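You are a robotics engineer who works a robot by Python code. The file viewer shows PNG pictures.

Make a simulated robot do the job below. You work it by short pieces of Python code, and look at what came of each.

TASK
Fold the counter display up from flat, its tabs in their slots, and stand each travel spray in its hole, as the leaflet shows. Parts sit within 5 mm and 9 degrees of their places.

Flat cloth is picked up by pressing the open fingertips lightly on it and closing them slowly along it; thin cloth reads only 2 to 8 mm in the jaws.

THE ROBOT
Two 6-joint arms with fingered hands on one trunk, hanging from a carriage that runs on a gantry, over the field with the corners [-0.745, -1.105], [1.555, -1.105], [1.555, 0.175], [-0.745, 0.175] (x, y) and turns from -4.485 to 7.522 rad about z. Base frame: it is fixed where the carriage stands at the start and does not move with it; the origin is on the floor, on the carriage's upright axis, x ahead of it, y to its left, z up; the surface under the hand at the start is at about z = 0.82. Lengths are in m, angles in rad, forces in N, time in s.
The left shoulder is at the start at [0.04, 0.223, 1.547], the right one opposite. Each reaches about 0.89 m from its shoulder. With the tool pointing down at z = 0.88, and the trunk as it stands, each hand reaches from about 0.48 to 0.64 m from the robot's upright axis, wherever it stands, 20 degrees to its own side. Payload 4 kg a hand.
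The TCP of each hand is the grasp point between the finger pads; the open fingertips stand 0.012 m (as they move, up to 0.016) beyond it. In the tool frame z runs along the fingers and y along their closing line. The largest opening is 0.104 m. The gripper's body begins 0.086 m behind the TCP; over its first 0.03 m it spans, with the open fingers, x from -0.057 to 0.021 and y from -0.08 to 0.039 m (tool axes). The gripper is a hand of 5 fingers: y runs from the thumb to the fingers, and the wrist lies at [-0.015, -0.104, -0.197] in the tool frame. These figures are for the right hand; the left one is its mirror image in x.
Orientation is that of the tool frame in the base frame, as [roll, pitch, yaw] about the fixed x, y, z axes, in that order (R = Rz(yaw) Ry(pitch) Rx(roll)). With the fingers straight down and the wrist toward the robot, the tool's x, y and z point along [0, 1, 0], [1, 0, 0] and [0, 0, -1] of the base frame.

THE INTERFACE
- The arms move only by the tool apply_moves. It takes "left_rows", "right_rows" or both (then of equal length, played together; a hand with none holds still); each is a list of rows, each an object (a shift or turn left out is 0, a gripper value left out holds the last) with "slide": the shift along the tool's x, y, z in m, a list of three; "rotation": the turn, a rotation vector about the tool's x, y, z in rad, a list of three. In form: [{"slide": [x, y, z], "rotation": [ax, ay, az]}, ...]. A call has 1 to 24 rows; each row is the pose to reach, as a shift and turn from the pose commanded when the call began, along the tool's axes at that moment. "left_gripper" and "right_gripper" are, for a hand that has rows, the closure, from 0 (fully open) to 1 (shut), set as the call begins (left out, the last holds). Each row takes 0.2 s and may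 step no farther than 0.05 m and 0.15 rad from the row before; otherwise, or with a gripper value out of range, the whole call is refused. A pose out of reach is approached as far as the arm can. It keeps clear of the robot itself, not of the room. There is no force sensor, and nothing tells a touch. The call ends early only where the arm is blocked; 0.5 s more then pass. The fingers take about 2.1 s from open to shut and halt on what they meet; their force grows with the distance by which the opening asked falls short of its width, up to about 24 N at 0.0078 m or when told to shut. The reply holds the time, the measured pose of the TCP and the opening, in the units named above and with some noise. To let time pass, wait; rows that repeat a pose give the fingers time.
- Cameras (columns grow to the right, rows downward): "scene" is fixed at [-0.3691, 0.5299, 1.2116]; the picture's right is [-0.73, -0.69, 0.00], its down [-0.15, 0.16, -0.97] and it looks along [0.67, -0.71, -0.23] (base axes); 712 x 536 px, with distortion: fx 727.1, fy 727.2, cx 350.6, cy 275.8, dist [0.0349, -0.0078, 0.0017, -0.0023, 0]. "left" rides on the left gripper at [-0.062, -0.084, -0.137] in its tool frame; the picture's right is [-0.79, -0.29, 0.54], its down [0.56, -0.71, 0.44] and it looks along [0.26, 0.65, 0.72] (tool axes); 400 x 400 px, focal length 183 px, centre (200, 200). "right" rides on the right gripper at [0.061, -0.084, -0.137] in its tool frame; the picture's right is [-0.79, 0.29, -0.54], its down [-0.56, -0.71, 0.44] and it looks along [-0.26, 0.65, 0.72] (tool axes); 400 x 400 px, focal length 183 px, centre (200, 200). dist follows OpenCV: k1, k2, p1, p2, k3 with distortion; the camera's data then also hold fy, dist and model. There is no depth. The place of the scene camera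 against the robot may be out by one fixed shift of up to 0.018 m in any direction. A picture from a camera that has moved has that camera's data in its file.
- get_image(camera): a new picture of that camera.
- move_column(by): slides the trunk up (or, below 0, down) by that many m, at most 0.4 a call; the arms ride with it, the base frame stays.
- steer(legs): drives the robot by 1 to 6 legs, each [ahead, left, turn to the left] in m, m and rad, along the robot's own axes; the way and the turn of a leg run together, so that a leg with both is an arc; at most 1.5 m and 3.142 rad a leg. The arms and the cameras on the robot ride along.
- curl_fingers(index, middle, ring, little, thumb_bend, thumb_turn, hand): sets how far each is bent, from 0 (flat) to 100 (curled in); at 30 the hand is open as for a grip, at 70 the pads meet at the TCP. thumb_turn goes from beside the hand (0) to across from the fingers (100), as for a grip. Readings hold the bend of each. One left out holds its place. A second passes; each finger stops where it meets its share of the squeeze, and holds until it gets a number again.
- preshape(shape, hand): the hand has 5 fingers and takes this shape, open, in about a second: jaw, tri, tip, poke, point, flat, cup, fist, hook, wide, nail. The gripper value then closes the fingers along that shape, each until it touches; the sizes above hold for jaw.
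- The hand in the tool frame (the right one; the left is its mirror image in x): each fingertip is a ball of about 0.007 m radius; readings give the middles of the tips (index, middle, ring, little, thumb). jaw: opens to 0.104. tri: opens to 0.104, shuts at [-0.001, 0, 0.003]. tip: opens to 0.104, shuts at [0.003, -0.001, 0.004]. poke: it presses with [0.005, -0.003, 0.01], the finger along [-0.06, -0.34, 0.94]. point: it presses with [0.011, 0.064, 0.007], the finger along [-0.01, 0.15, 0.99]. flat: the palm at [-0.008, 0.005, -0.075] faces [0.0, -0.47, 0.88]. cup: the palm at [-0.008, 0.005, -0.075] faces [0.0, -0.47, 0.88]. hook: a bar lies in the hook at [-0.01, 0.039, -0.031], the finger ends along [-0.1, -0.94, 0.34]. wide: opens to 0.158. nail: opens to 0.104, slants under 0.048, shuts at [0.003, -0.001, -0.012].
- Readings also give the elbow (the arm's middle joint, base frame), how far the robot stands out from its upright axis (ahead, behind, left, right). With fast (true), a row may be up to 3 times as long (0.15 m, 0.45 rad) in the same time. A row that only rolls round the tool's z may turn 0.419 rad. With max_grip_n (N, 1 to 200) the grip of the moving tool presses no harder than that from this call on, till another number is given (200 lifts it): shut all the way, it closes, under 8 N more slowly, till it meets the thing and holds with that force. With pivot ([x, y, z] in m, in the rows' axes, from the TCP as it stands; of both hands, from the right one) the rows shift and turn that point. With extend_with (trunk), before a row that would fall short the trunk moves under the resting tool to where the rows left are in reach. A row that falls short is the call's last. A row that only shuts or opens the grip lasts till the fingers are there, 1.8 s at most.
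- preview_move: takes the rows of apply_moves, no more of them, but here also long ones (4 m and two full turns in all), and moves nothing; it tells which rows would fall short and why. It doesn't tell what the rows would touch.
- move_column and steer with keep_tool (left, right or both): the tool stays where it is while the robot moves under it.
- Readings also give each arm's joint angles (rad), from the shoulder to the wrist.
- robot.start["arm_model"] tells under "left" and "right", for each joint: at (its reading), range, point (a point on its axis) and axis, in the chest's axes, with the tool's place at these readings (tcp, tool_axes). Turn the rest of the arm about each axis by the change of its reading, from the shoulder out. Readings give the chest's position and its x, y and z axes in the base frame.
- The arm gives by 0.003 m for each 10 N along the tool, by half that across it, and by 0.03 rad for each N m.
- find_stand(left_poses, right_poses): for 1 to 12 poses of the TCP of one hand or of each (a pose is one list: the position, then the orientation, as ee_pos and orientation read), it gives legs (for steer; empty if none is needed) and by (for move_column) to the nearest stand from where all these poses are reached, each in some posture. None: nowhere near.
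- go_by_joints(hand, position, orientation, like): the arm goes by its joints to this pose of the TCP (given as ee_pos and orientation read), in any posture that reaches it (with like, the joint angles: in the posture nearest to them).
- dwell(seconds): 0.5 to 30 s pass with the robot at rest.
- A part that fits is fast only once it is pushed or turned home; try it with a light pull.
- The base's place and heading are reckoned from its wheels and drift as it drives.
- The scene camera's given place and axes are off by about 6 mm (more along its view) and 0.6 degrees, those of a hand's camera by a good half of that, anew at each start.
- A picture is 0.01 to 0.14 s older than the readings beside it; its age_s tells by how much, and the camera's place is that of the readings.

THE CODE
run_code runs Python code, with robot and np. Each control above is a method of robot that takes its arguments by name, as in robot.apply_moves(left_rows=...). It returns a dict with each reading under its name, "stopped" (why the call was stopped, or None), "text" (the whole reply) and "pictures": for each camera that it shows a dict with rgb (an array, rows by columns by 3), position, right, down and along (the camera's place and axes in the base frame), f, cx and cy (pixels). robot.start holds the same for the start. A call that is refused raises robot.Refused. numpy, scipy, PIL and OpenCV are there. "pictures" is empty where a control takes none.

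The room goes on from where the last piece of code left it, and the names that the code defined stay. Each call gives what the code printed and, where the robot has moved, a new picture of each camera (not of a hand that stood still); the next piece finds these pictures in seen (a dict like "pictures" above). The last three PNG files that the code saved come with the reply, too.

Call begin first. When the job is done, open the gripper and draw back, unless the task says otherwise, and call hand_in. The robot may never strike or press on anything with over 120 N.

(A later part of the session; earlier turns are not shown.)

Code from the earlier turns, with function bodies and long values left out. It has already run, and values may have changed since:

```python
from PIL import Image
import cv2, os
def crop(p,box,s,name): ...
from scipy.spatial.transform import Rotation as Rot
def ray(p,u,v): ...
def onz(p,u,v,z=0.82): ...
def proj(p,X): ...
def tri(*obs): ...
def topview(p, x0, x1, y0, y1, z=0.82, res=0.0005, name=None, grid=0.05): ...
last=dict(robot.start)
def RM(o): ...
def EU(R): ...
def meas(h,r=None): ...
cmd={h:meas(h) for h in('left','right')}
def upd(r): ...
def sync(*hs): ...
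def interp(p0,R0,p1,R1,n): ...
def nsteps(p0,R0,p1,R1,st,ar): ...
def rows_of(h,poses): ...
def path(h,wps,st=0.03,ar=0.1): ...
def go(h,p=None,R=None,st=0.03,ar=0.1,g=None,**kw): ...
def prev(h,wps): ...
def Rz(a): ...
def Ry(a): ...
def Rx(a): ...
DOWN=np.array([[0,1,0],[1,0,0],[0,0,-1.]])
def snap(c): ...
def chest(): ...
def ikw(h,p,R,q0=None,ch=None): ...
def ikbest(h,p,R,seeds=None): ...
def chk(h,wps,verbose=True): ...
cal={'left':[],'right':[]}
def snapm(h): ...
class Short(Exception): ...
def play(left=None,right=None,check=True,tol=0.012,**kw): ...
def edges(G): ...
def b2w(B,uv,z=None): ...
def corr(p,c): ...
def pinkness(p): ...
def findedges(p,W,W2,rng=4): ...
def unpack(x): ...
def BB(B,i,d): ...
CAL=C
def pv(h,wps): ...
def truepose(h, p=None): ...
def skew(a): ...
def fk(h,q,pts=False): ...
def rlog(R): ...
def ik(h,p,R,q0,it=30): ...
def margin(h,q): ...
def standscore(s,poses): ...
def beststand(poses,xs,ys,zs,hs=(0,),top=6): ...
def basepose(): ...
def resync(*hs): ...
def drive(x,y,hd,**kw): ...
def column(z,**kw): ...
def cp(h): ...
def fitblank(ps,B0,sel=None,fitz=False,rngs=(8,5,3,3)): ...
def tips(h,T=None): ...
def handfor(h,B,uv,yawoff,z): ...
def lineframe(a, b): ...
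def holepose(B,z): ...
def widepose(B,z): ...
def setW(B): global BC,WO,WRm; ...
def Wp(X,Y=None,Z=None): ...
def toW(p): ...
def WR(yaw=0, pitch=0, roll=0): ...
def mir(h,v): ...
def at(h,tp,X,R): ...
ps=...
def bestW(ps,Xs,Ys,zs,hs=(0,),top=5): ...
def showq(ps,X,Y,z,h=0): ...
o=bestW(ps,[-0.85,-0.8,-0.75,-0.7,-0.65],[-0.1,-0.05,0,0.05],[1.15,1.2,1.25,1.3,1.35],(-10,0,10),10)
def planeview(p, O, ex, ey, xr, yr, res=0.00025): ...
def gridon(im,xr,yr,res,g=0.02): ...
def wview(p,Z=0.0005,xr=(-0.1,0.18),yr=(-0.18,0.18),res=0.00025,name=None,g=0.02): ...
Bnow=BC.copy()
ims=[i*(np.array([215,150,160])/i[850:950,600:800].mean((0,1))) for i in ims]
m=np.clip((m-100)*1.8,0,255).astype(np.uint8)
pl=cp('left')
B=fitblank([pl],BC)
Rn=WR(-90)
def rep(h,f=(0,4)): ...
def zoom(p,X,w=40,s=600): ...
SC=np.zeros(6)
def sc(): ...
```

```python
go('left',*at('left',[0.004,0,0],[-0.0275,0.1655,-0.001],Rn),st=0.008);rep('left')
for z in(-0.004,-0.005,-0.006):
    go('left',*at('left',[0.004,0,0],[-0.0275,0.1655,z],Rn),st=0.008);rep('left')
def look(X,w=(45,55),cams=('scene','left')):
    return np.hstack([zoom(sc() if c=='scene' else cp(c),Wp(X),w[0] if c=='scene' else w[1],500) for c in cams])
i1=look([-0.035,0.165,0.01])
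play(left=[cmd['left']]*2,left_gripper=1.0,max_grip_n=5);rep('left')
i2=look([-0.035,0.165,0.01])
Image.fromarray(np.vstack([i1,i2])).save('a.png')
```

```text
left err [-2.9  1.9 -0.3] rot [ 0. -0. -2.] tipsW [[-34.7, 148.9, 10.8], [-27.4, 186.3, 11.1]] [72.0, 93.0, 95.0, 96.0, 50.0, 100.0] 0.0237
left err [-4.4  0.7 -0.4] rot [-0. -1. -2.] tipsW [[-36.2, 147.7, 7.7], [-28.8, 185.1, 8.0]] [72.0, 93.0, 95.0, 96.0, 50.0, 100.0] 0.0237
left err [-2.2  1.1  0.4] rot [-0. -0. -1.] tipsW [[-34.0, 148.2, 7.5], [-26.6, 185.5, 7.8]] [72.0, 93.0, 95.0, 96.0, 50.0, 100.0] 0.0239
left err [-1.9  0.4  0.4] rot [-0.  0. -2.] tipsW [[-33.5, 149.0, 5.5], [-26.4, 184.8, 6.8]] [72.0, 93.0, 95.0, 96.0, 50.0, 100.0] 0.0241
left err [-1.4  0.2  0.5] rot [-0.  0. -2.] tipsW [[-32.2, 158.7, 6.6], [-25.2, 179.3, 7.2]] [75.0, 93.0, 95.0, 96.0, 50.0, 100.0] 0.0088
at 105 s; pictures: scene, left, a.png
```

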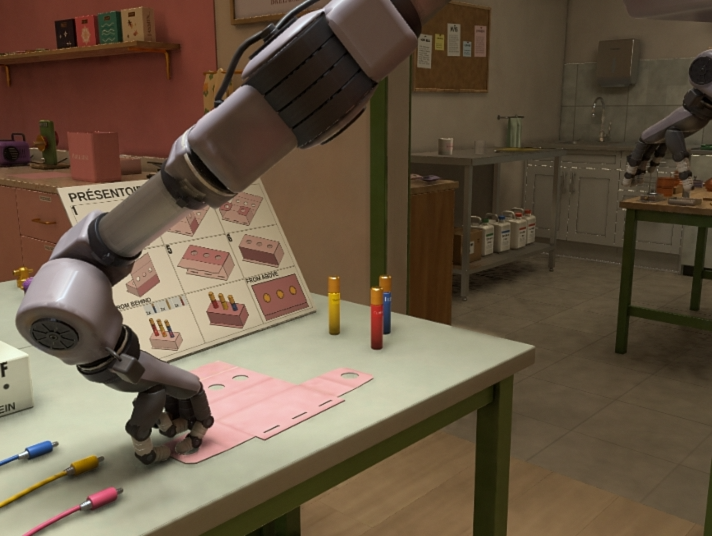

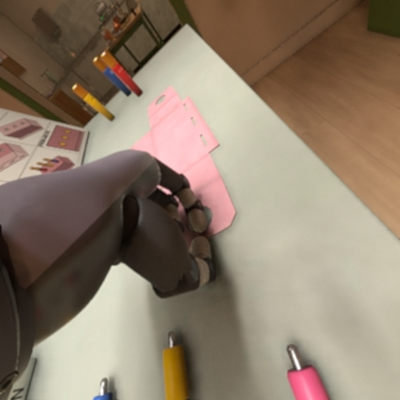

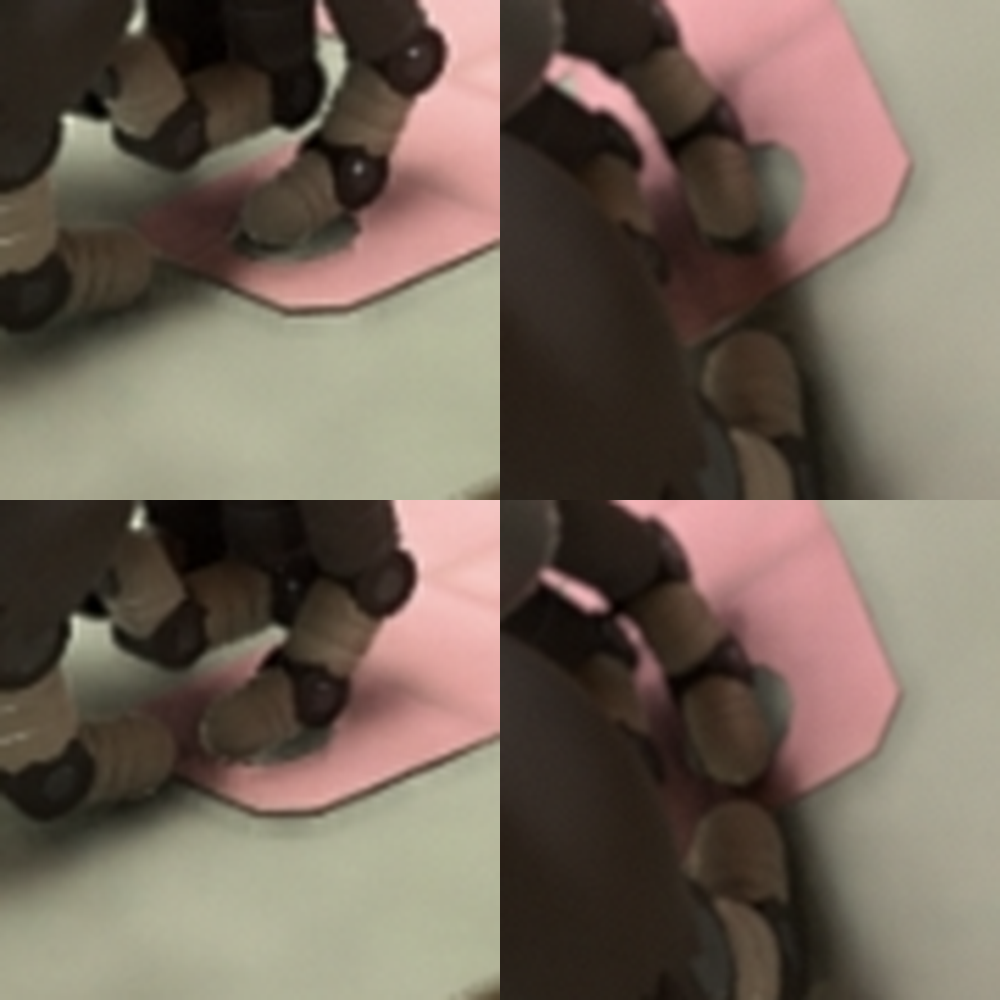

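```python
ims=[]
for z in(0.002,0.014):
    go('left',*at('left',[0.004,0,0],[-0.0275,0.1655-0.001*(z>0.01),z],Rn),st=0.004);rep('left')
    ims.append(look([-0.035,0.12,0.01],(70,80)))
Image.fromarray(np.vstack(ims)).save('a.png')
```

```text
left err [-1.6  0.5 -0.5] rot [ 2. -1. -3.] tipsW [[-30.8, 160.2, 13.1], [-25.1, 178.3, 13.4]] [75.0, 97.0, 99.0, 99.0, 50.0, 100.0] 0.0039
left err [-1.2  0.4 -1.8] rot [-1.  1. -3.] tipsW [[-30.4, 159.1, 23.8], [-24.7, 177.2, 24.1]] [75.0, 98.0, 99.0, 100.0, 50.0, 100.0] 0.0039
at 107 s; pictures: scene, left, a.png
```

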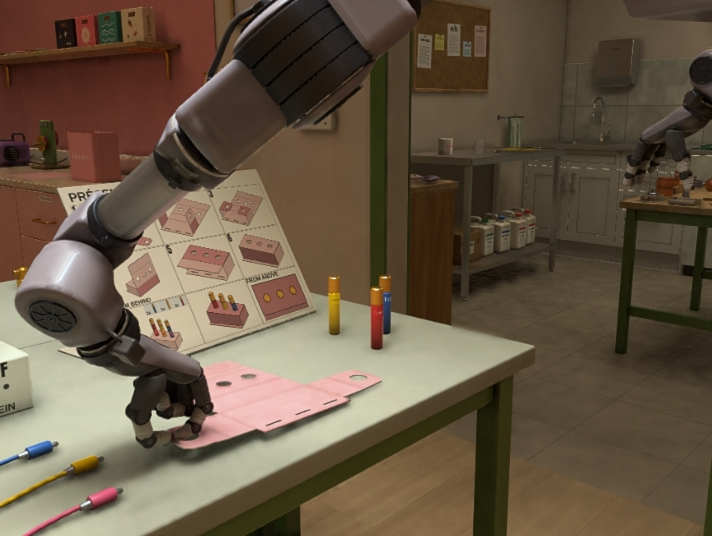

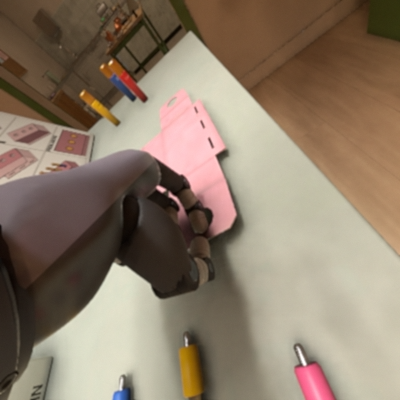

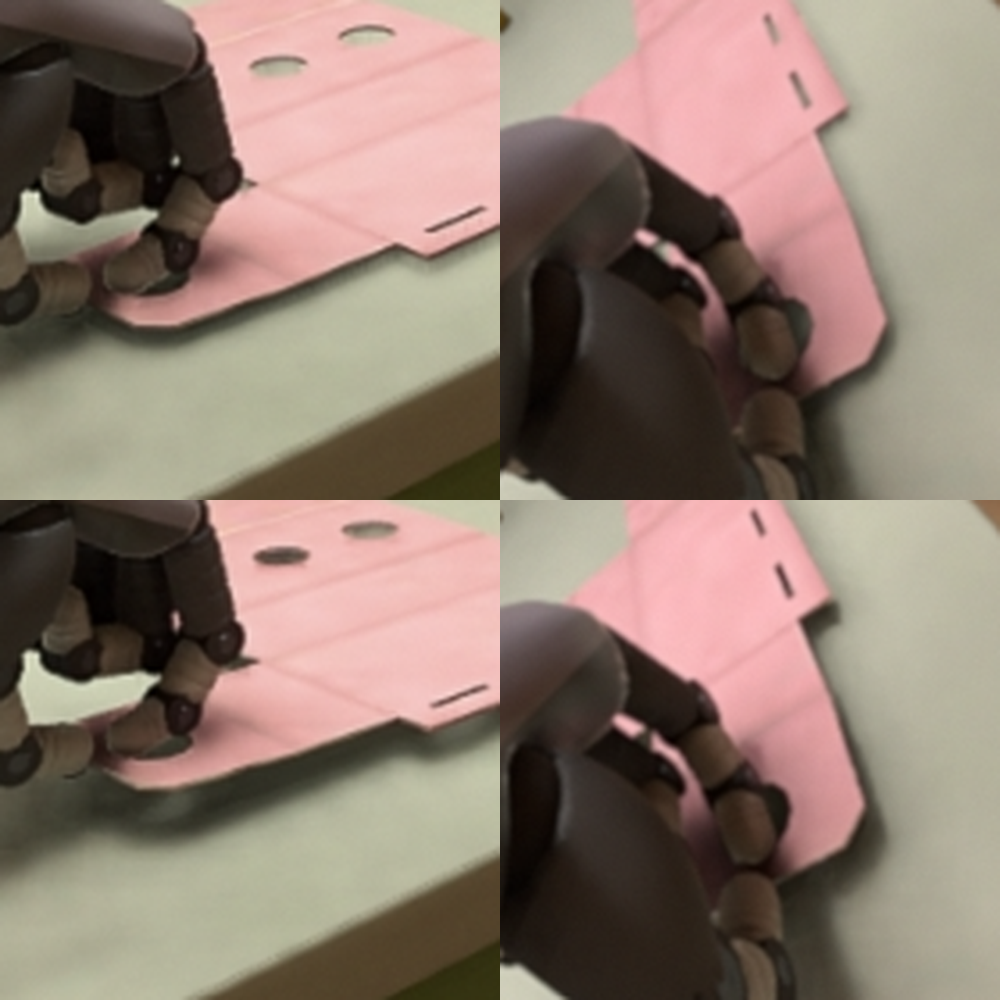

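```python
go('left',*at('left',[0.004,0,0],[-0.0275,0.1655,-0.004],Rn),st=0.004)
play(left=[cmd['left']]*2,left_gripper=0.78);rep('left')
go('left',*at('left',[0.004,0,0],[-0.0275,0.1655,0.02],Rn),st=0.005)
go('left',[0.36,0.07,0.95],Rz(-70)@DOWN)
pl=cp('left');B=fitblank([pl],BC+[0,0,-0.05,0],rngs=(12,8,5,3,3));setW(B)
for shp in('flat','poke','point'):
    upd(robot.preshape(shape=shp,hand='right'));print(shp,last['right_bend'],last['right_fingertips'])
FP={}
for b in(0,10,20,30,40,50,60,70):
    upd(robot.curl_fingers(hand='right',index=b,middle=b));FP[b]=np.array(last['right_fingertips']);print(b,last['right_bend'],FP[b][:2].ravel())
```

```text
left err [-2.4  0.4  0.1] rot [-0.  0. -2.] tipsW [[-33.4, 148.0, 8.2], [-26.1, 185.6, 8.9]] [72.0, 93.0, 95.0, 96.0, 50.0, 100.0] 0.0232
fit [ 0.3293 -0.054  -1.5486  0.8205] deg -88.73 [127] rms 0.26
flat [1.0, 1.0, 3.0, 6.0, 32.0, 6.0] [[0.0156, 0.0938, -0.0214], [-0.0098, 0.1035, -0.0172], [-0.0349, 0.0944, -0.0199], [-0.0576, 0.0702, -0.0309], [0.0483, 0.0508, -0.0449]]
poke [73.0, 92.0, 93.0, 92.0, 100.0, 87.0] [[0.0045, -0.0069, -0.0003], [-0.0094, -0.0032, -0.0442], [-0.026, -0.007, -0.051], [-0.0414, -0.0094, -0.0561], [0.0153, 0.0026, -0.035]]
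point [25.0, 97.0, 97.0, 96.0, 95.0, 84.0] [[0.0115, 0.0671, -0.0016], [-0.0094, -0.0081, -0.0522], [-0.0259, -0.0094, -0.0592], [-0.0425, -0.0121, -0.0615], [0.0207, 0.0328, -0.0275]]
0 [2.0, 80.0, 100.0, 99.0, 99.0, 88.0] [ 0.0149  0.0931 -0.0206 -0.0098  0.0023 -0.0254]
10 [9.0, 51.0, 100.0, 99.0, 99.0, 88.0] [ 0.0138  0.0852 -0.0127 -0.0098  0.0343 -0.003 ]
20 [21.0, 26.0, 100.0, 99.0, 96.0, 88.0] [ 0.0114  0.0717 -0.0042 -0.01    0.0654  0.0005]
30 [30.0, 30.0, 100.0, 99.0, 92.0, 88.0] [ 0.0114  0.0584  0.0023 -0.01    0.0593  0.0041]
40 [40.0, 40.0, 100.0, 99.0, 91.0, 88.0] [ 0.0107  0.0464  0.0035 -0.0106  0.0463  0.0046]
50 [49.0, 50.0, 100.0, 99.0, 90.0, 88.0] [ 0.009   0.0339  0.0037 -0.0096  0.0329  0.0042]
60 [54.0, 59.0, 100.0, 99.0, 87.0, 88.0] [ 0.0078  0.0271  0.0038 -0.0097  0.0215  0.0036]
70 [52.0, 69.0, 100.0, 99.0, 84.0, 87.0] [ 0.0076  0.027   0.0067 -0.0096  0.0082  0.0041]
at 125 s; pictures: scene, right, left
```

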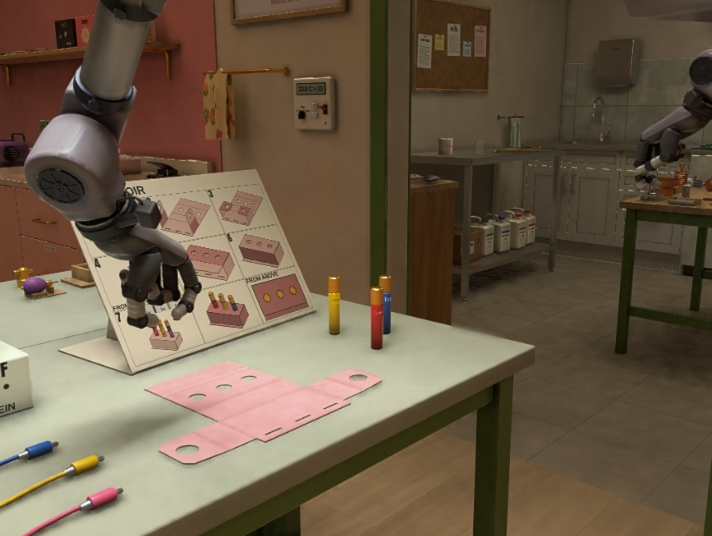

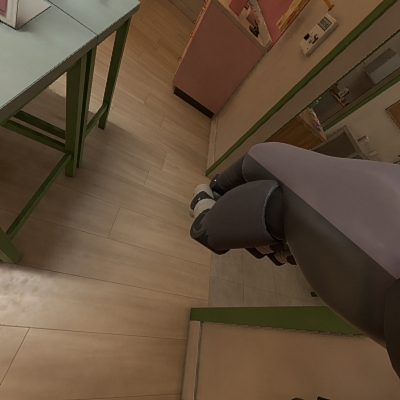

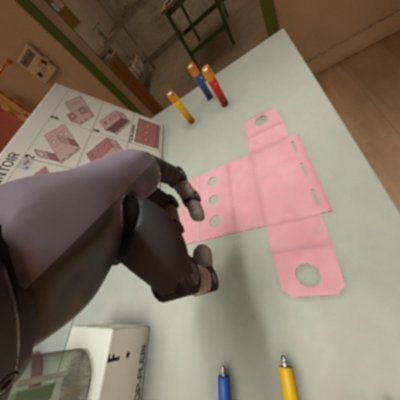

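```python
upd(robot.curl_fingers(hand='right',index=12,middle=15,thumb_bend=30,thumb_turn=98))
upd(robot.dwell(seconds=1.5));print(last['right_bend'],last['right_fingertips'])
IH=np.array([0.0135,0.083,-0.011]);IFl=np.array([0.015,0.0935,-0.021]);NP=np.array([0.004,0,0])
for yawR,pit in((75,-15),(90,-15),(60,-10)):
    ps={'right':[at('right',IH,[-0.035,0.095,0.008],WR(yawR,pit)),at('right',IH,[-0.035,0.0,0.008],WR(yawR,pit))],
    'left':[at('left',NP,[-0.03,0.165,0],WR(-90)),at('left',NP,[-0.03,0.145,0.04],WR(-90,-20)),at('left',IFl,[-0.035,0.15,0.01],WR(-80,-5)),at('left',IFl,[-0.035,0.06,0.03],WR(-80,-5)),at('left',IFl,[-0.035,0.03,0.03],WR(-80,-5))]}
    o=bestW(ps,[-0.65,-0.6,-0.55,-0.5,-0.45],[0.05,0.075,0.1,0.125],[1.3,1.35,1.4,1.45],(0,),3)
showq(ps,o[0][1],o[0][2],o[0][6],o[0][3])
```

```text
[16.0, 15.0, 100.0, 99.0, 30.0, 96.0] [[0.0131, 0.0772, -0.0073], [-0.0108, 0.0835, -0.0023], [-0.0258, -0.0102, -0.0625], [-0.0419, -0.0116, -0.066], [0.0027, -0.0592, 0.0028]]
[-0.031 -0.65   0.05   0.    -0.322 -0.018  1.3    1.271]
[-0.047 -0.65   0.075  0.    -0.322  0.007  1.3    1.271]
[-0.048 -0.6    0.075  0.    -0.272  0.008  1.35   1.271]
[-0.016 -0.55   0.05   0.    -0.222 -0.016  1.45   1.271]
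[-0.024 -0.6    0.075  0.    -0.272  0.008  1.35   1.271]
[-0.025 -0.6    0.05   0.    -0.272 -0.017  1.35   1.271]
[-0.047 -0.65   0.075  0.    -0.322  0.007  1.3    1.271]
[-0.082 -0.65   0.05   0.    -0.322 -0.018  1.3    1.271]
[-0.086 -0.6    0.1    0.    -0.273  0.033  1.35   1.271]
right [ 0.59 -0.31  0.    1.13  0.11 -1.45 -0.91] 0.000 m -0.04
right [ 0.57 -0.13  0.    1.23  0.29 -1.53 -0.97] 0.000 m 0.14
left [ 1.01 -0.12  0.    0.37  0.59 -1.35 -1.59] 0.000 m -0.05
left [ 0.96 -0.3   0.    0.57  0.12 -1.48 -1.34] 0.000 m 0.00
left [ 0.77 -0.03  0.    0.84  0.53 -1.5  -1.38] 0.000 m 0.24
left [ 0.77 -0.19  0.    0.88  0.4  -1.49 -1.27] 0.000 m 0.11
left [ 0.78 -0.24  0.    0.84  0.36 -1.45 -1.25] 0.000 m 0.06
at 128 s; pictures: scene, right
```

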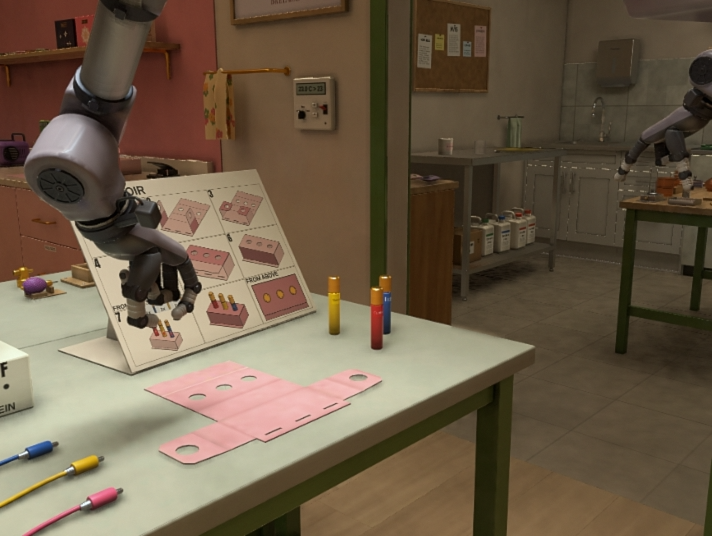

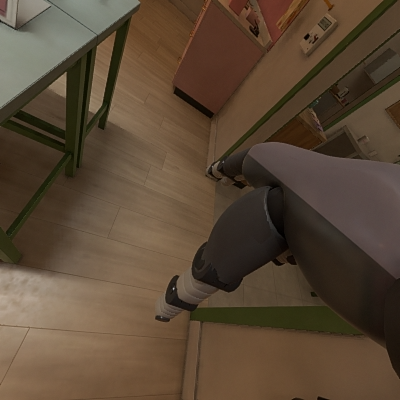

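```python
upd(robot.curl_fingers(hand='right',index=20,middle=20,thumb_bend=0,thumb_turn=98))
upd(robot.dwell(seconds=1.0));print(last['right_bend'],last['right_fingertips'])
IH=np.array([0.001,0.074,0.0])
for yawR,pit in((75,-3),(90,-3),(60,-3)):
    ps={'right':[at('right',IH,[-0.035,0.095,0.008],WR(yawR,pit)),at('right',IH,[-0.035,0.0,0.008],WR(yawR,pit))],
    'left':[at('left',NP,[-0.03,0.165,0],WR(-90)),at('left',NP,[-0.03,0.145,0.04],WR(-90,-5)),at('left',IFl,[-0.035,0.15,0.01],WR(-80,-5)),at('left',IFl,[-0.035,0.06,0.03],WR(-80,-5))]}
    o=bestW(ps,[-0.65,-0.6,-0.55,-0.5,-0.45],[0.025,0.05,0.075,0.1],[1.3,1.35,1.4,1.45],(0,),3)
```

```text
[20.0, 20.0, 100.0, 99.0, 2.0, 93.0] [[0.0125, 0.0726, -0.0035], [-0.0099, 0.0764, -0.0005], [-0.0258, -0.0102, -0.0625], [-0.0419, -0.0116, -0.066], [0.0046, -0.0784, -0.0081]]
[ 0.017 -0.6    0.1    0.    -0.273  0.033  1.35   1.271]
[-0.007 -0.6    0.1    0.    -0.273  0.033  1.3    1.271]
[-0.017 -0.65   0.05   0.    -0.322 -0.018  1.3    1.271]
[ 0.06  -0.6    0.075  0.    -0.272  0.008  1.35   1.271]
[ 0.037 -0.6    0.075  0.    -0.272  0.008  1.3    1.271]
[ 0.026 -0.6    0.05   0.    -0.272 -0.017  1.35   1.271]
[-0.057 -0.65   0.075  0.    -0.322  0.007  1.3    1.271]
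[-0.081 -0.55   0.1    0.    -0.223  0.034  1.45   1.271]
[-0.102 -0.65   0.05   0.    -0.322 -0.018  1.3    1.271]
at 130 s; pictures: scene, right
```

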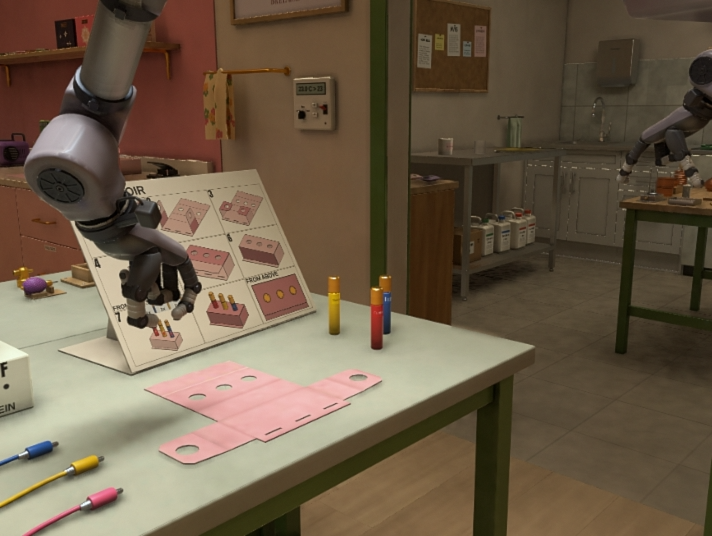

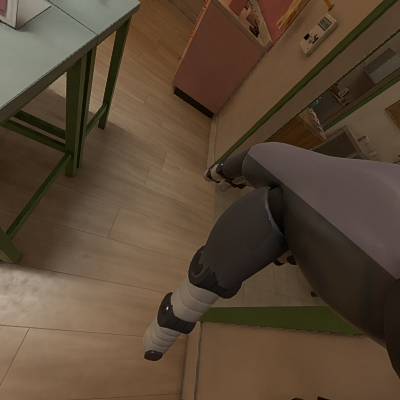

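```python
def chestpose(p,yaw):
    c,C_=chest();return c+C_@np.array(p),C_@Rz(yaw)@DOWN
def drive(x,y,hd,turnfirst=True,**kw):
    x0,y0,h0=basepose();dh=np.radians(hd)-h0;legs=[]
    d=Rz(-(hd if turnfirst else np.degrees(h0)))@np.array([x-x0,y-y0,0])
    if np.linalg.norm(d)>0.003: legs.append([float(d[0]),float(d[1]),0])
    if abs(dh)>0.01: legs.insert(0 if turnfirst else len(legs),[0,0,float(dh)])
    r=upd(robot.steer(legs=legs,**kw));resync();print('base',np.round(basepose(),4),last['chest position']);return r
go('left',*chestpose([0.47,0.32,-0.38],-55))
go('right',*chestpose([0.47,-0.32,-0.38],55))
drive(-0.272,0.008,1.3)
column(1.37)
go('left',*at('left',NP,[-0.03,0.19,0.10],WR(-85)))
go('right',*at('right',IH,[-0.035,-0.06,0.12],WR(75,-3)))
column(1.35)
pl=cp('left');pr=cp('right')
fitblank([pl],BC);fitblank([pr],BC);B=fitblank([pl,pr],BC);setW(B)
```

```text
base [-0.2731  0.0121  0.0209] [-0.2731, 0.0121, 1.4408]
left off by [-0.0047 -0.0015  0.0023] 0.002
fit [ 0.3294 -0.0533 -1.5486  0.8205] deg -88.73 [64] rms 0.40
fit [ 0.3274 -0.0535 -1.5444  0.8205] deg -88.49 [68] rms 0.41
fit [ 0.3284 -0.0531 -1.5495  0.8205] deg -88.78 [63, 66] rms 0.63
at 145 s; pictures: scene, right, left
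```

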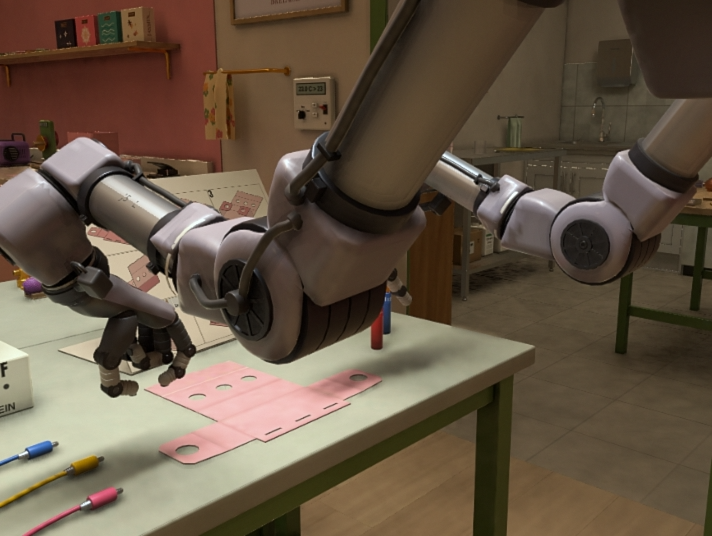

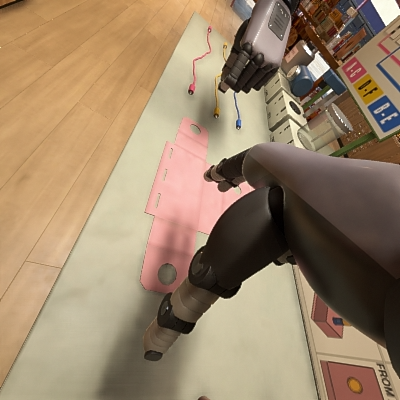

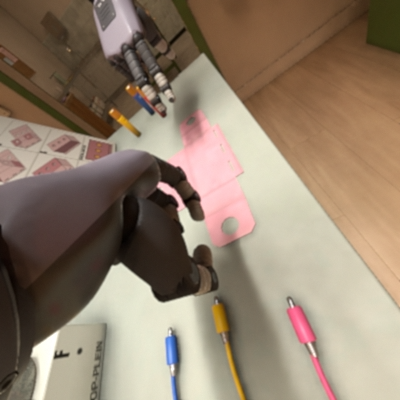

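```python
def gof(h,p,R,st=0.03,ar=0.1,thr=0.0012):
    # free-air move, then take out the standing error
    go(h,p,R,st,ar);T=truepose(h)
    if np.linalg.norm(T[0]-p)>thr or np.linalg.norm(rlog(R.T@T[1]))>0.006:
        cmd[h]=(p+0.8*(T[0]-p),R@Rot.from_rotvec(0.8*rlog(R.T@T[1])).as_matrix());go(h,p,R)
def nailpinch(h,X,Y,yaw,g=0.78):
    Rn=WR(yaw);ref=np.array([0.0065,0.003,0])
    gof(h,*at(h,ref,[X,Y,0.012],Rn))
    play(**{h:[cmd[h]],h+'_gripper':g})
    go(h,*at(h,ref,[X,Y,-0.002],Rn),st=0.007);rep(h)
    go(h,*at(h,ref,[X,Y,-0.006],Rn),st=0.004);rep(h)
    play(**{h:[cmd[h]]*3,h+'_gripper':1.0},max_grip_n=5);rep(h)
    play(**{h:[cmd[h]]*4});rep(h)
nailpinch('left',-0.0335,0.1615,-90)
RH=WR(88,-3)@Ry(-7)
gof('right',*at('right',IH,[-0.035,0.06,0.03],RH))
gof('right',*at('right',IH,[-0.035,0.086,0.018],RH));rep('right',(0,1,4))
Image.fromarray(look([-0.035,0.12,0.01],(70,60),('scene','left','right'))).save('a.png')
```

```text
left err [ 1.  -0.3 -0. ] rot [ 4. -0. -0.] tipsW [[-33.6, 146.4, 10.0], [-26.2, 183.9, 10.8]] [72.0, 93.0, 95.0, 96.0, 50.0, 100.0] 0.0237
left err [ 0.5 -1.3  0.7] rot [ 3.  1. -0.] tipsW [[-34.1, 145.3, 6.7], [-26.7, 182.8, 7.5]] [72.0, 93.0, 95.0, 96.0, 50.0, 100.0] 0.0235
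left err [ 0.7 -1.3  1.1] rot [ 4.  2. -1.] tipsW [[-32.4, 155.7, 6.6], [-27.2, 175.0, 8.2]] [75.0, 93.0, 95.0, 96.0, 50.0, 100.0] 0.0059
left err [ 0.6 -1.2  0.5] rot [ 4.  2. -0.] tipsW [[-32.7, 156.5, 6.7], [-26.4, 175.7, 7.0]] [75.0, 97.0, 99.0, 100.0, 50.0, 100.0] 0.0046
right off by [ 0.0005 -0.0042  0.0009] 0.005
right err [1.  0.9 1.7] rot [ 1. -1.  1.] tipsW [[-45.8, 86.0, 21.7], [-23.1, 89.0, 21.3], [-43.9, -64.7, 35.3]] [20.0, 20.0, 100.0, 99.0, 2.0, 93.0] 0.1361
at 156 s; pictures: scene, right, left, a.png
```

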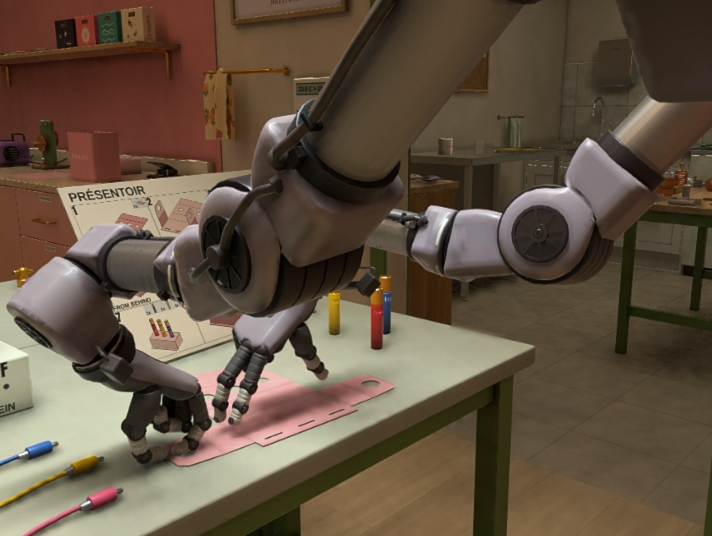

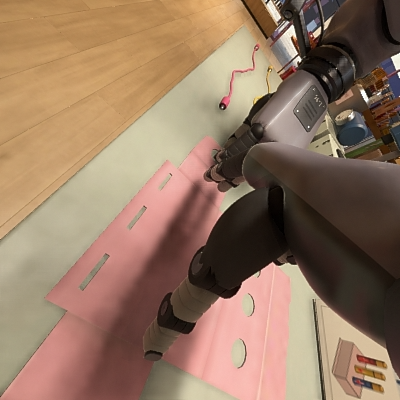

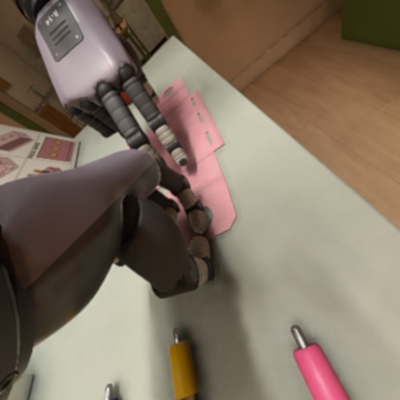

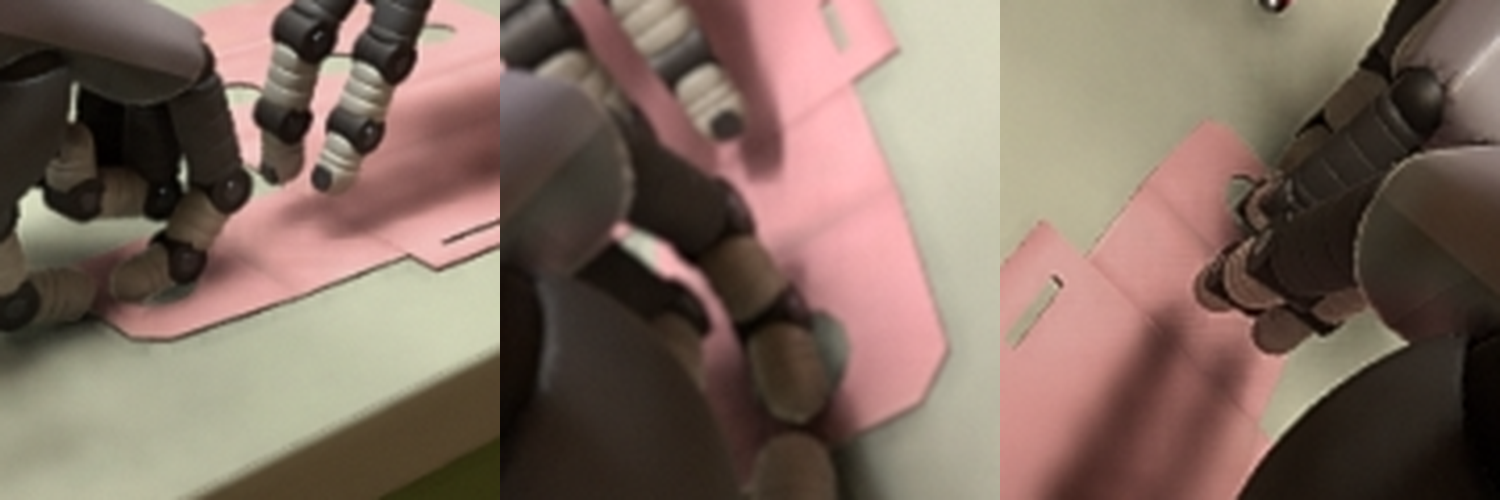

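```python
go('right',*at('right',IH,[-0.037,0.088,0.009],RH),st=0.005)
go('right',*at('right',IH,[-0.037,0.088,0.0045],RH),st=0.003);rep('right',(0,1))
pl=cp('left');pr=cp('right')
fitblank([pl],BC+[-0.008,0,-0.07,0],rngs=(12,8,5,3,3));B=fitblank([pr],BC+[-0.008,0,-0.07,0],rngs=(12,8,5,3,3));B=fitblank([pl,pr],B);setW(B)
rep('left');rep('right',(0,1))
```

```text
right err [ 2.  -0.1  2.6] rot [-1. -1.  1.] tipsW [[-46.8, 87.1, 9.4], [-24.1, 90.0, 9.0]] [20.0, 20.0, 100.0, 99.0, 2.0, 93.0] 0.1361
fit [ 0.3153 -0.0539 -1.6466  0.8205] deg -94.34 [37] rms 0.43
fit [ 0.3147 -0.053  -1.645   0.8205] deg -94.25 [68] rms 0.81
fit [ 0.3149 -0.0529 -1.6467  0.8205] deg -94.35 [38, 68] rms 0.82
left err [ 0.9 -1.2  0.7] rot [ 4.  2. -1.] tipsW [[-33.5, 154.8, 6.3], [-30.2, 173.0, 7.7]] [75.0, 99.0, 100.0, 100.0, 50.0, 100.0] 0.004
right err [2.  0.1 2.6] rot [-1. -1.  1.] tipsW [[-41.6, 82.9, 9.4], [-19.3, 88.1, 9.0]] [20.0, 20.0, 100.0, 99.0, 2.0, 93.0] 0.1361
at 157 s; pictures: scene, right
```

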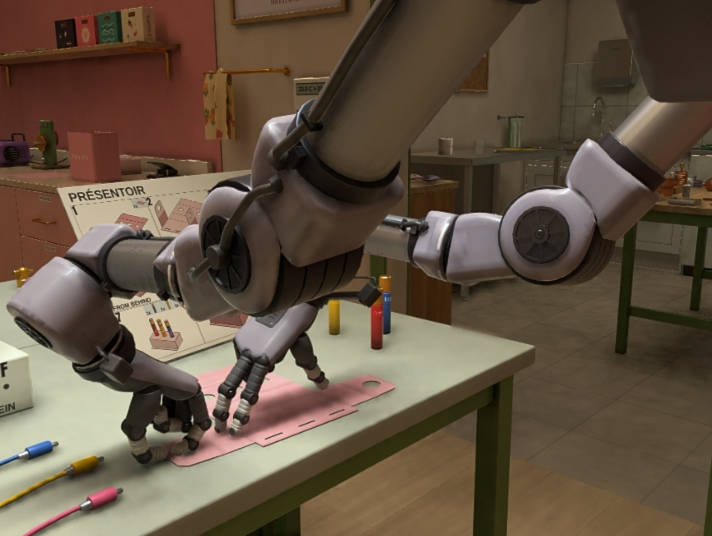

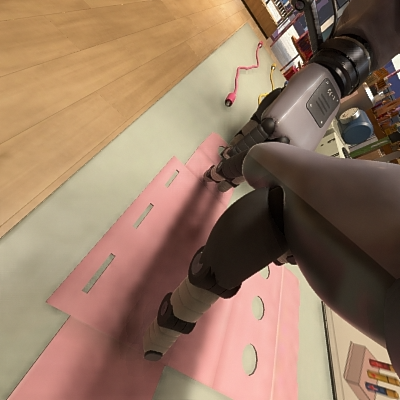

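```python
def rotW(ax,a):
    return WRm@Rot.from_rotvec(np.radians(a)*np.array(ax,float)).as_matrix()@WRm.T
def arcposes(h,P0,tp,c,ax,angs,frac=1.0):
    # carry tool point tp of pose P0 about the work axis ax through c; the hand turns by frac of it
    p0,R0=P0;x0=p0+R0@mir(h,tp);cw=Wp(c);out=[]
    for a in angs:
        x=cw+rotW(ax,a)@(x0-cw);R=rotW(ax,a*frac)@R0
        out.append((x-R@mir(h,tp),R))
    return out
NL=np.array([0.004,0.0,-0.0055])
P0=cmd['left']
def doarc(a0,a1,step=3):
    return np.linspace(a0,a1,int(np.ceil(abs(a1-a0)/step))+1)[1:]
play(left=arcposes('left',P0,NL,[0,0.1165,0],[1,0,0],doarc(0,25),0.3));rep('left');rep('right',(0,1))
Image.fromarray(look([-0.035,0.12,0.02],(70,60),('scene','left','right'))).save('a.png')
```

```text
left err [ 0.1 -0.9 -0.4] rot [-0. -2.  3.] tipsW [[-35.1, 152.3, 24.7], [-31.2, 164.0, 27.6]] [76.0, 98.0, 100.0, 100.0, 54.0, 100.0] 0.0
right err [ 0.3 -0.2  2.2] rot [-2.  3.  2.] tipsW [[-43.2, 82.6, 9.0], [-21.5, 90.5, 9.8]] [20.0, 19.0, 100.0, 99.0, 2.0, 93.0] 0.1361
at 159 s; pictures: scene, left, a.png
```

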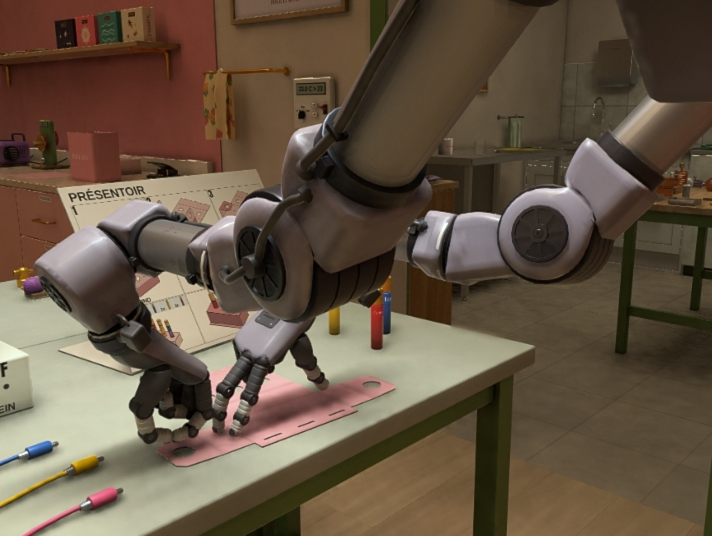

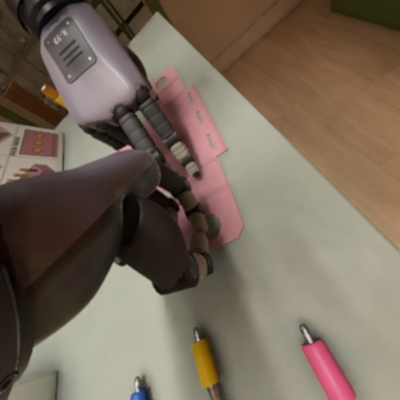

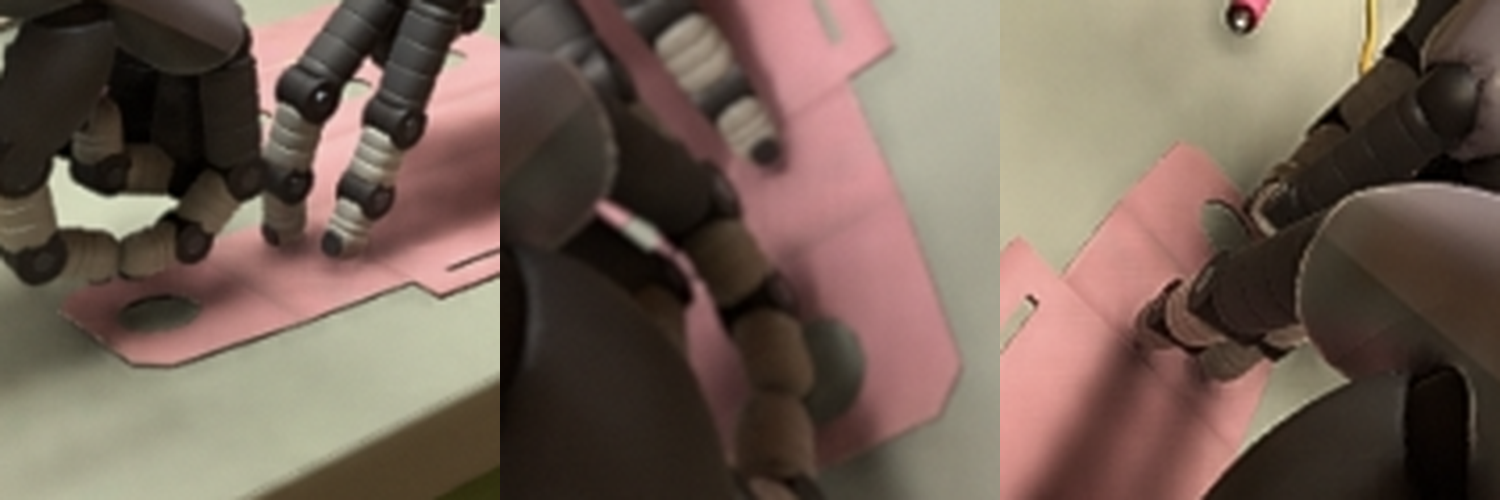

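```python
play(left=path('left',[at('left',NP,[-0.05,0.22,0.10],WR(-80))]),right=path('right',[(cmd['right'][0]+[0,0,0.03],None),at('right',IH,[-0.03,0.04,0.09],WR(80,-10))]))
upd(robot.preshape(shape='wide',hand='right'));play(right=[cmd['right']],right_gripper=0,max_grip_n=200)
print(last['right_fingertips'])
pl=cp('left');pr=cp('right');B=fitblank([pl,pr],BC);setW(B)
Image.fromarray(np.hstack([topview(p,0.12,0.5,-0.3,0.2,z=0.82,res=0.0006) for p in(pl,pr)])).save('a.png')
```

```text
[[0.0141, 0.0847, -0.0168], [-0.0099, 0.0855, -0.0156], [-0.0336, 0.0852, -0.0204], [-0.0603, 0.0782, -0.0398], [-0.0002, -0.0844, -0.014]]
fit [ 0.3136 -0.0523 -1.6536  0.8205] deg -94.74 [69, 68] rms 0.79
at 162 s; pictures: scene, right, left, a.png
```

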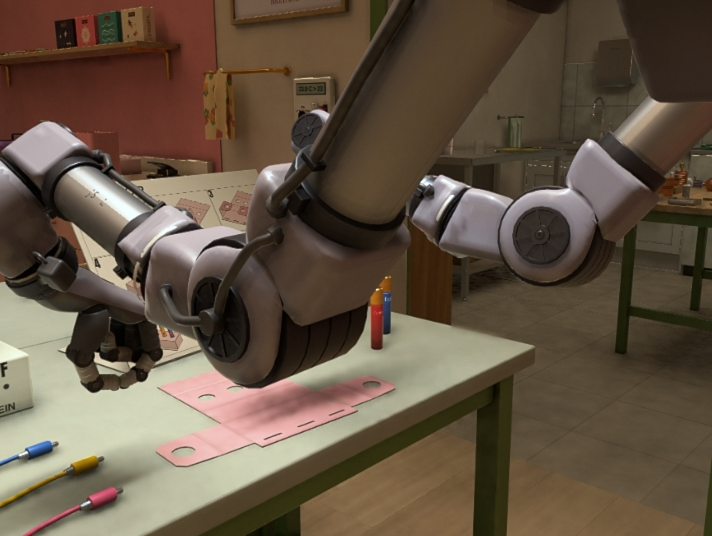

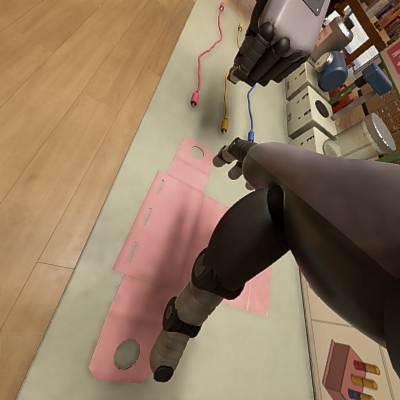

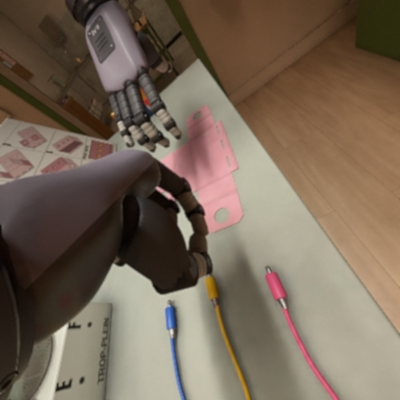

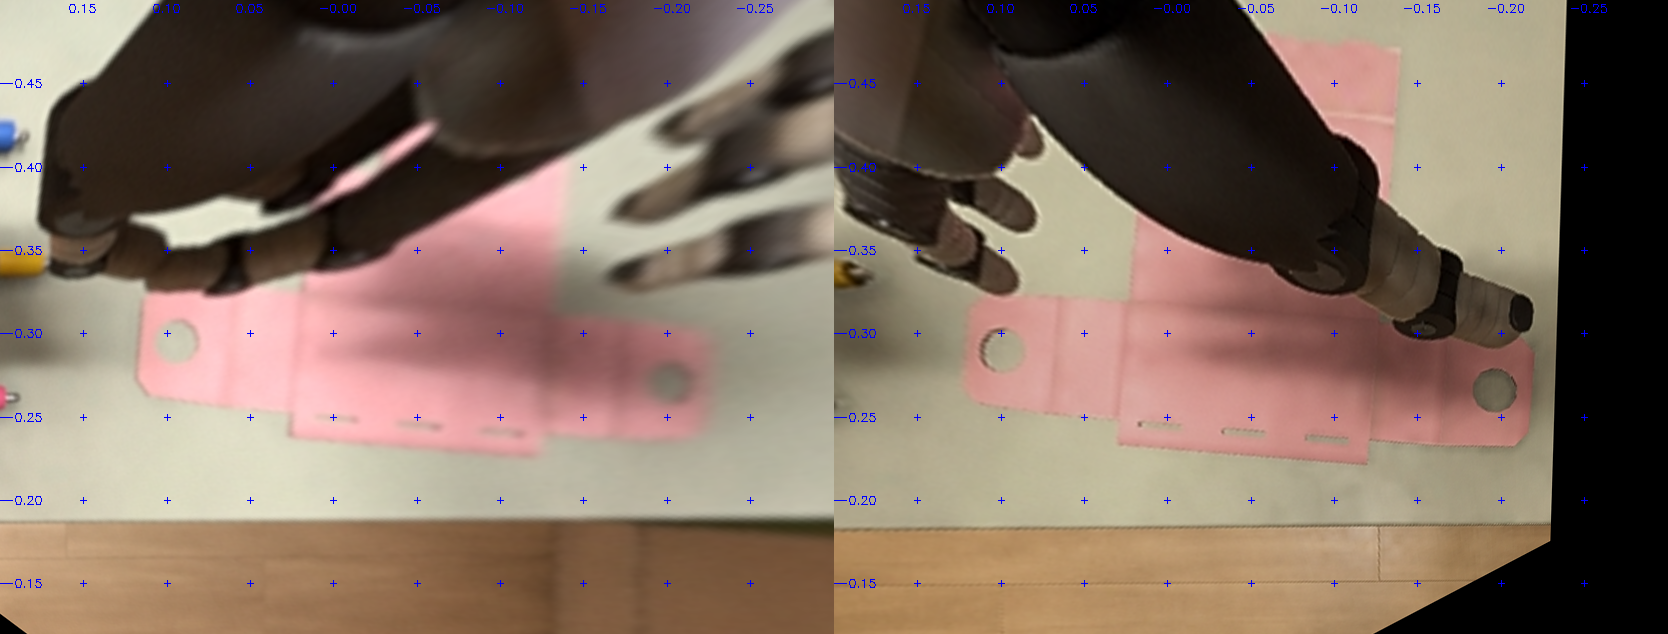

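```python
def widepose(h,B,z,v=-0.02):
    R=Rz(np.degrees(B[2])+(180 if h=='right' else 0))@DOWN@Rx(0.6)
    return b2w(B,[0,v],z)[0]-R@np.array([0,0,-0.0152]),R
Bt=np.array([0.226,-0.055,-np.pi/2,B[3]])
gof('right',*widepose('right',B,0.845))
go('right',*widepose('right',B,0.832),st=0.005);rep('right',(0,1,4))
go('right',*widepose('right',B,0.827),st=0.005);rep('right',(0,1,4))
play(right=path('right',[widepose('right',Bt,0.827)],0.008,0.04));rep('right',(0,1,4))
go('right',cmd['right'][0]+[0,0,0.01],st=0.005)
go('right',cmd['right'][0]+[0.03,-0.02,0.07])
pl=cp('left');pr=cp('right');fitblank([pl],Bt,rngs=(12,8,5,3,3));B=fitblank([pr],Bt,rngs=(12,8,5,3,3));B=fitblank([pl,pr],B,fitz=True);setW(B)
```

```text
right err [2.2 1.6 0.1] rot [0. 1. 1.] tipsW [[-31.8, 86.3, 12.6], [-7.8, 87.1, 11.3], [-17.7, -82.8, 11.5]] [12.0, 14.0, 11.0, 0.0, 0.0, 96.0] 0.1575
right err [2.4 0.9 0.8] rot [-1.  1.  2.] tipsW [[-31.5, 85.6, 8.4], [-8.2, 88.2, 8.4], [-17.4, -84.3, 8.1]] [12.0, 13.0, 11.0, 0.0, 0.0, 96.0] 0.1578
Traceback (most recent call last):
  File "code42", line 9, in <module>
    play(right=path('right',[widepose('right',Bt,0.827)],0.008,0.04));rep('right',(0,1,4))
    ~~~~^^^^^^^^^^^^^^^^^^^^^^^^^^^^^^^^^^^^^^^^^^^^^^^^^^^^^^^^^^^^^
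  File "code9", line 13, in play
    if 'fall short' in t: raise Short(t)
                          ^^^^^^^^^^^^^^
Short: right hand would fall short: row 11 (row 11: the arm would meet the robot's body; short by 0.011 m and 0.017 rad; another posture of the arm reaches the last pose; with extend_with the robot looks for a place from which the rows are in reach)
right fingertips at the last pose, as now bent (base frame): [[0.193, 0.03, 0.829], [0.217, 0.033, 0.829], [0.241, 0.031, 0.832], [0.267, 0.024, 0.852], [0.208, -0.14, 0.829]]
at 165 s; pictures: scene, right
```

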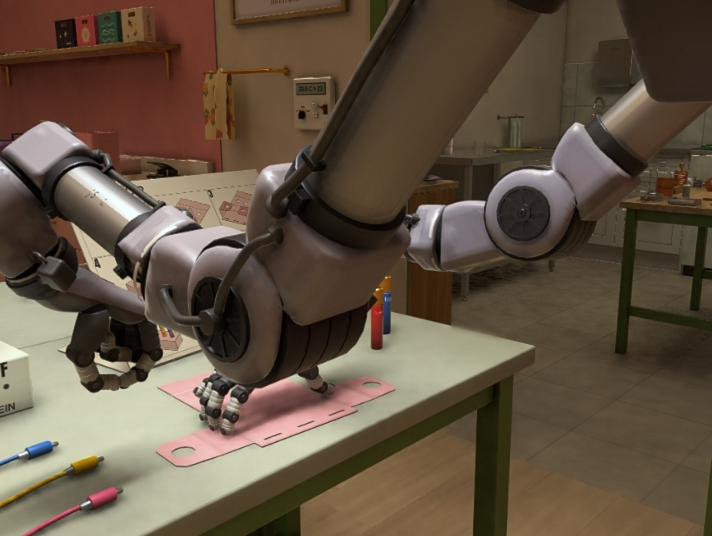

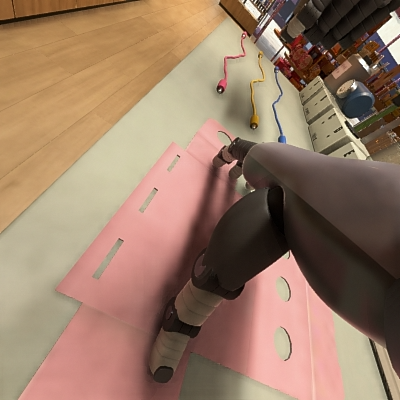

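```python
Bt=np.array([0.226,-0.075,-np.pi/2,B[3]])
play(right=path('right',[widepose('right',Bt,0.8265)],0.008,0.04));rep('right',(0,1,4))
go('right',cmd['right'][0]+[0,0,0.01],st=0.005)
go('right',cmd['right'][0]+[0.03,-0.02,0.07])
pl=cp('left');pr=cp('right');fitblank([pl],Bt,rngs=(12,8,5,3,3));B=fitblank([pr],Bt,rngs=(12,8,5,3,3));B=fitblank([pl,pr],B,fitz=True);setW(B)
wview(pr,xr=(-0.12,0.1),res=0.0004,name='a.png')
```

```text
right off by [0.0041 0.0002 0.0023] 0.006
right err [ 2.6  0.2 -0.4] rot [-3. -3. -2.] tipsW [[-124.1, 51.8, 6.7], [-100.6, 55.9, 6.8], [-95.3, -116.2, 6.3]] [12.0, 13.0, 11.0, 0.0, 0.0, 96.0] 0.1578
fit [ 0.2416 -0.0781 -1.6622  0.8205] deg -95.24 [84] rms 0.50
fit [ 0.2372 -0.0775 -1.6641  0.8205] deg -95.34 [45] rms 0.51
fit [ 0.2399 -0.0778 -1.6635  0.8201] deg -95.31 [82, 45] rms 0.86
at 170 s; pictures: scene, right, a.png
```

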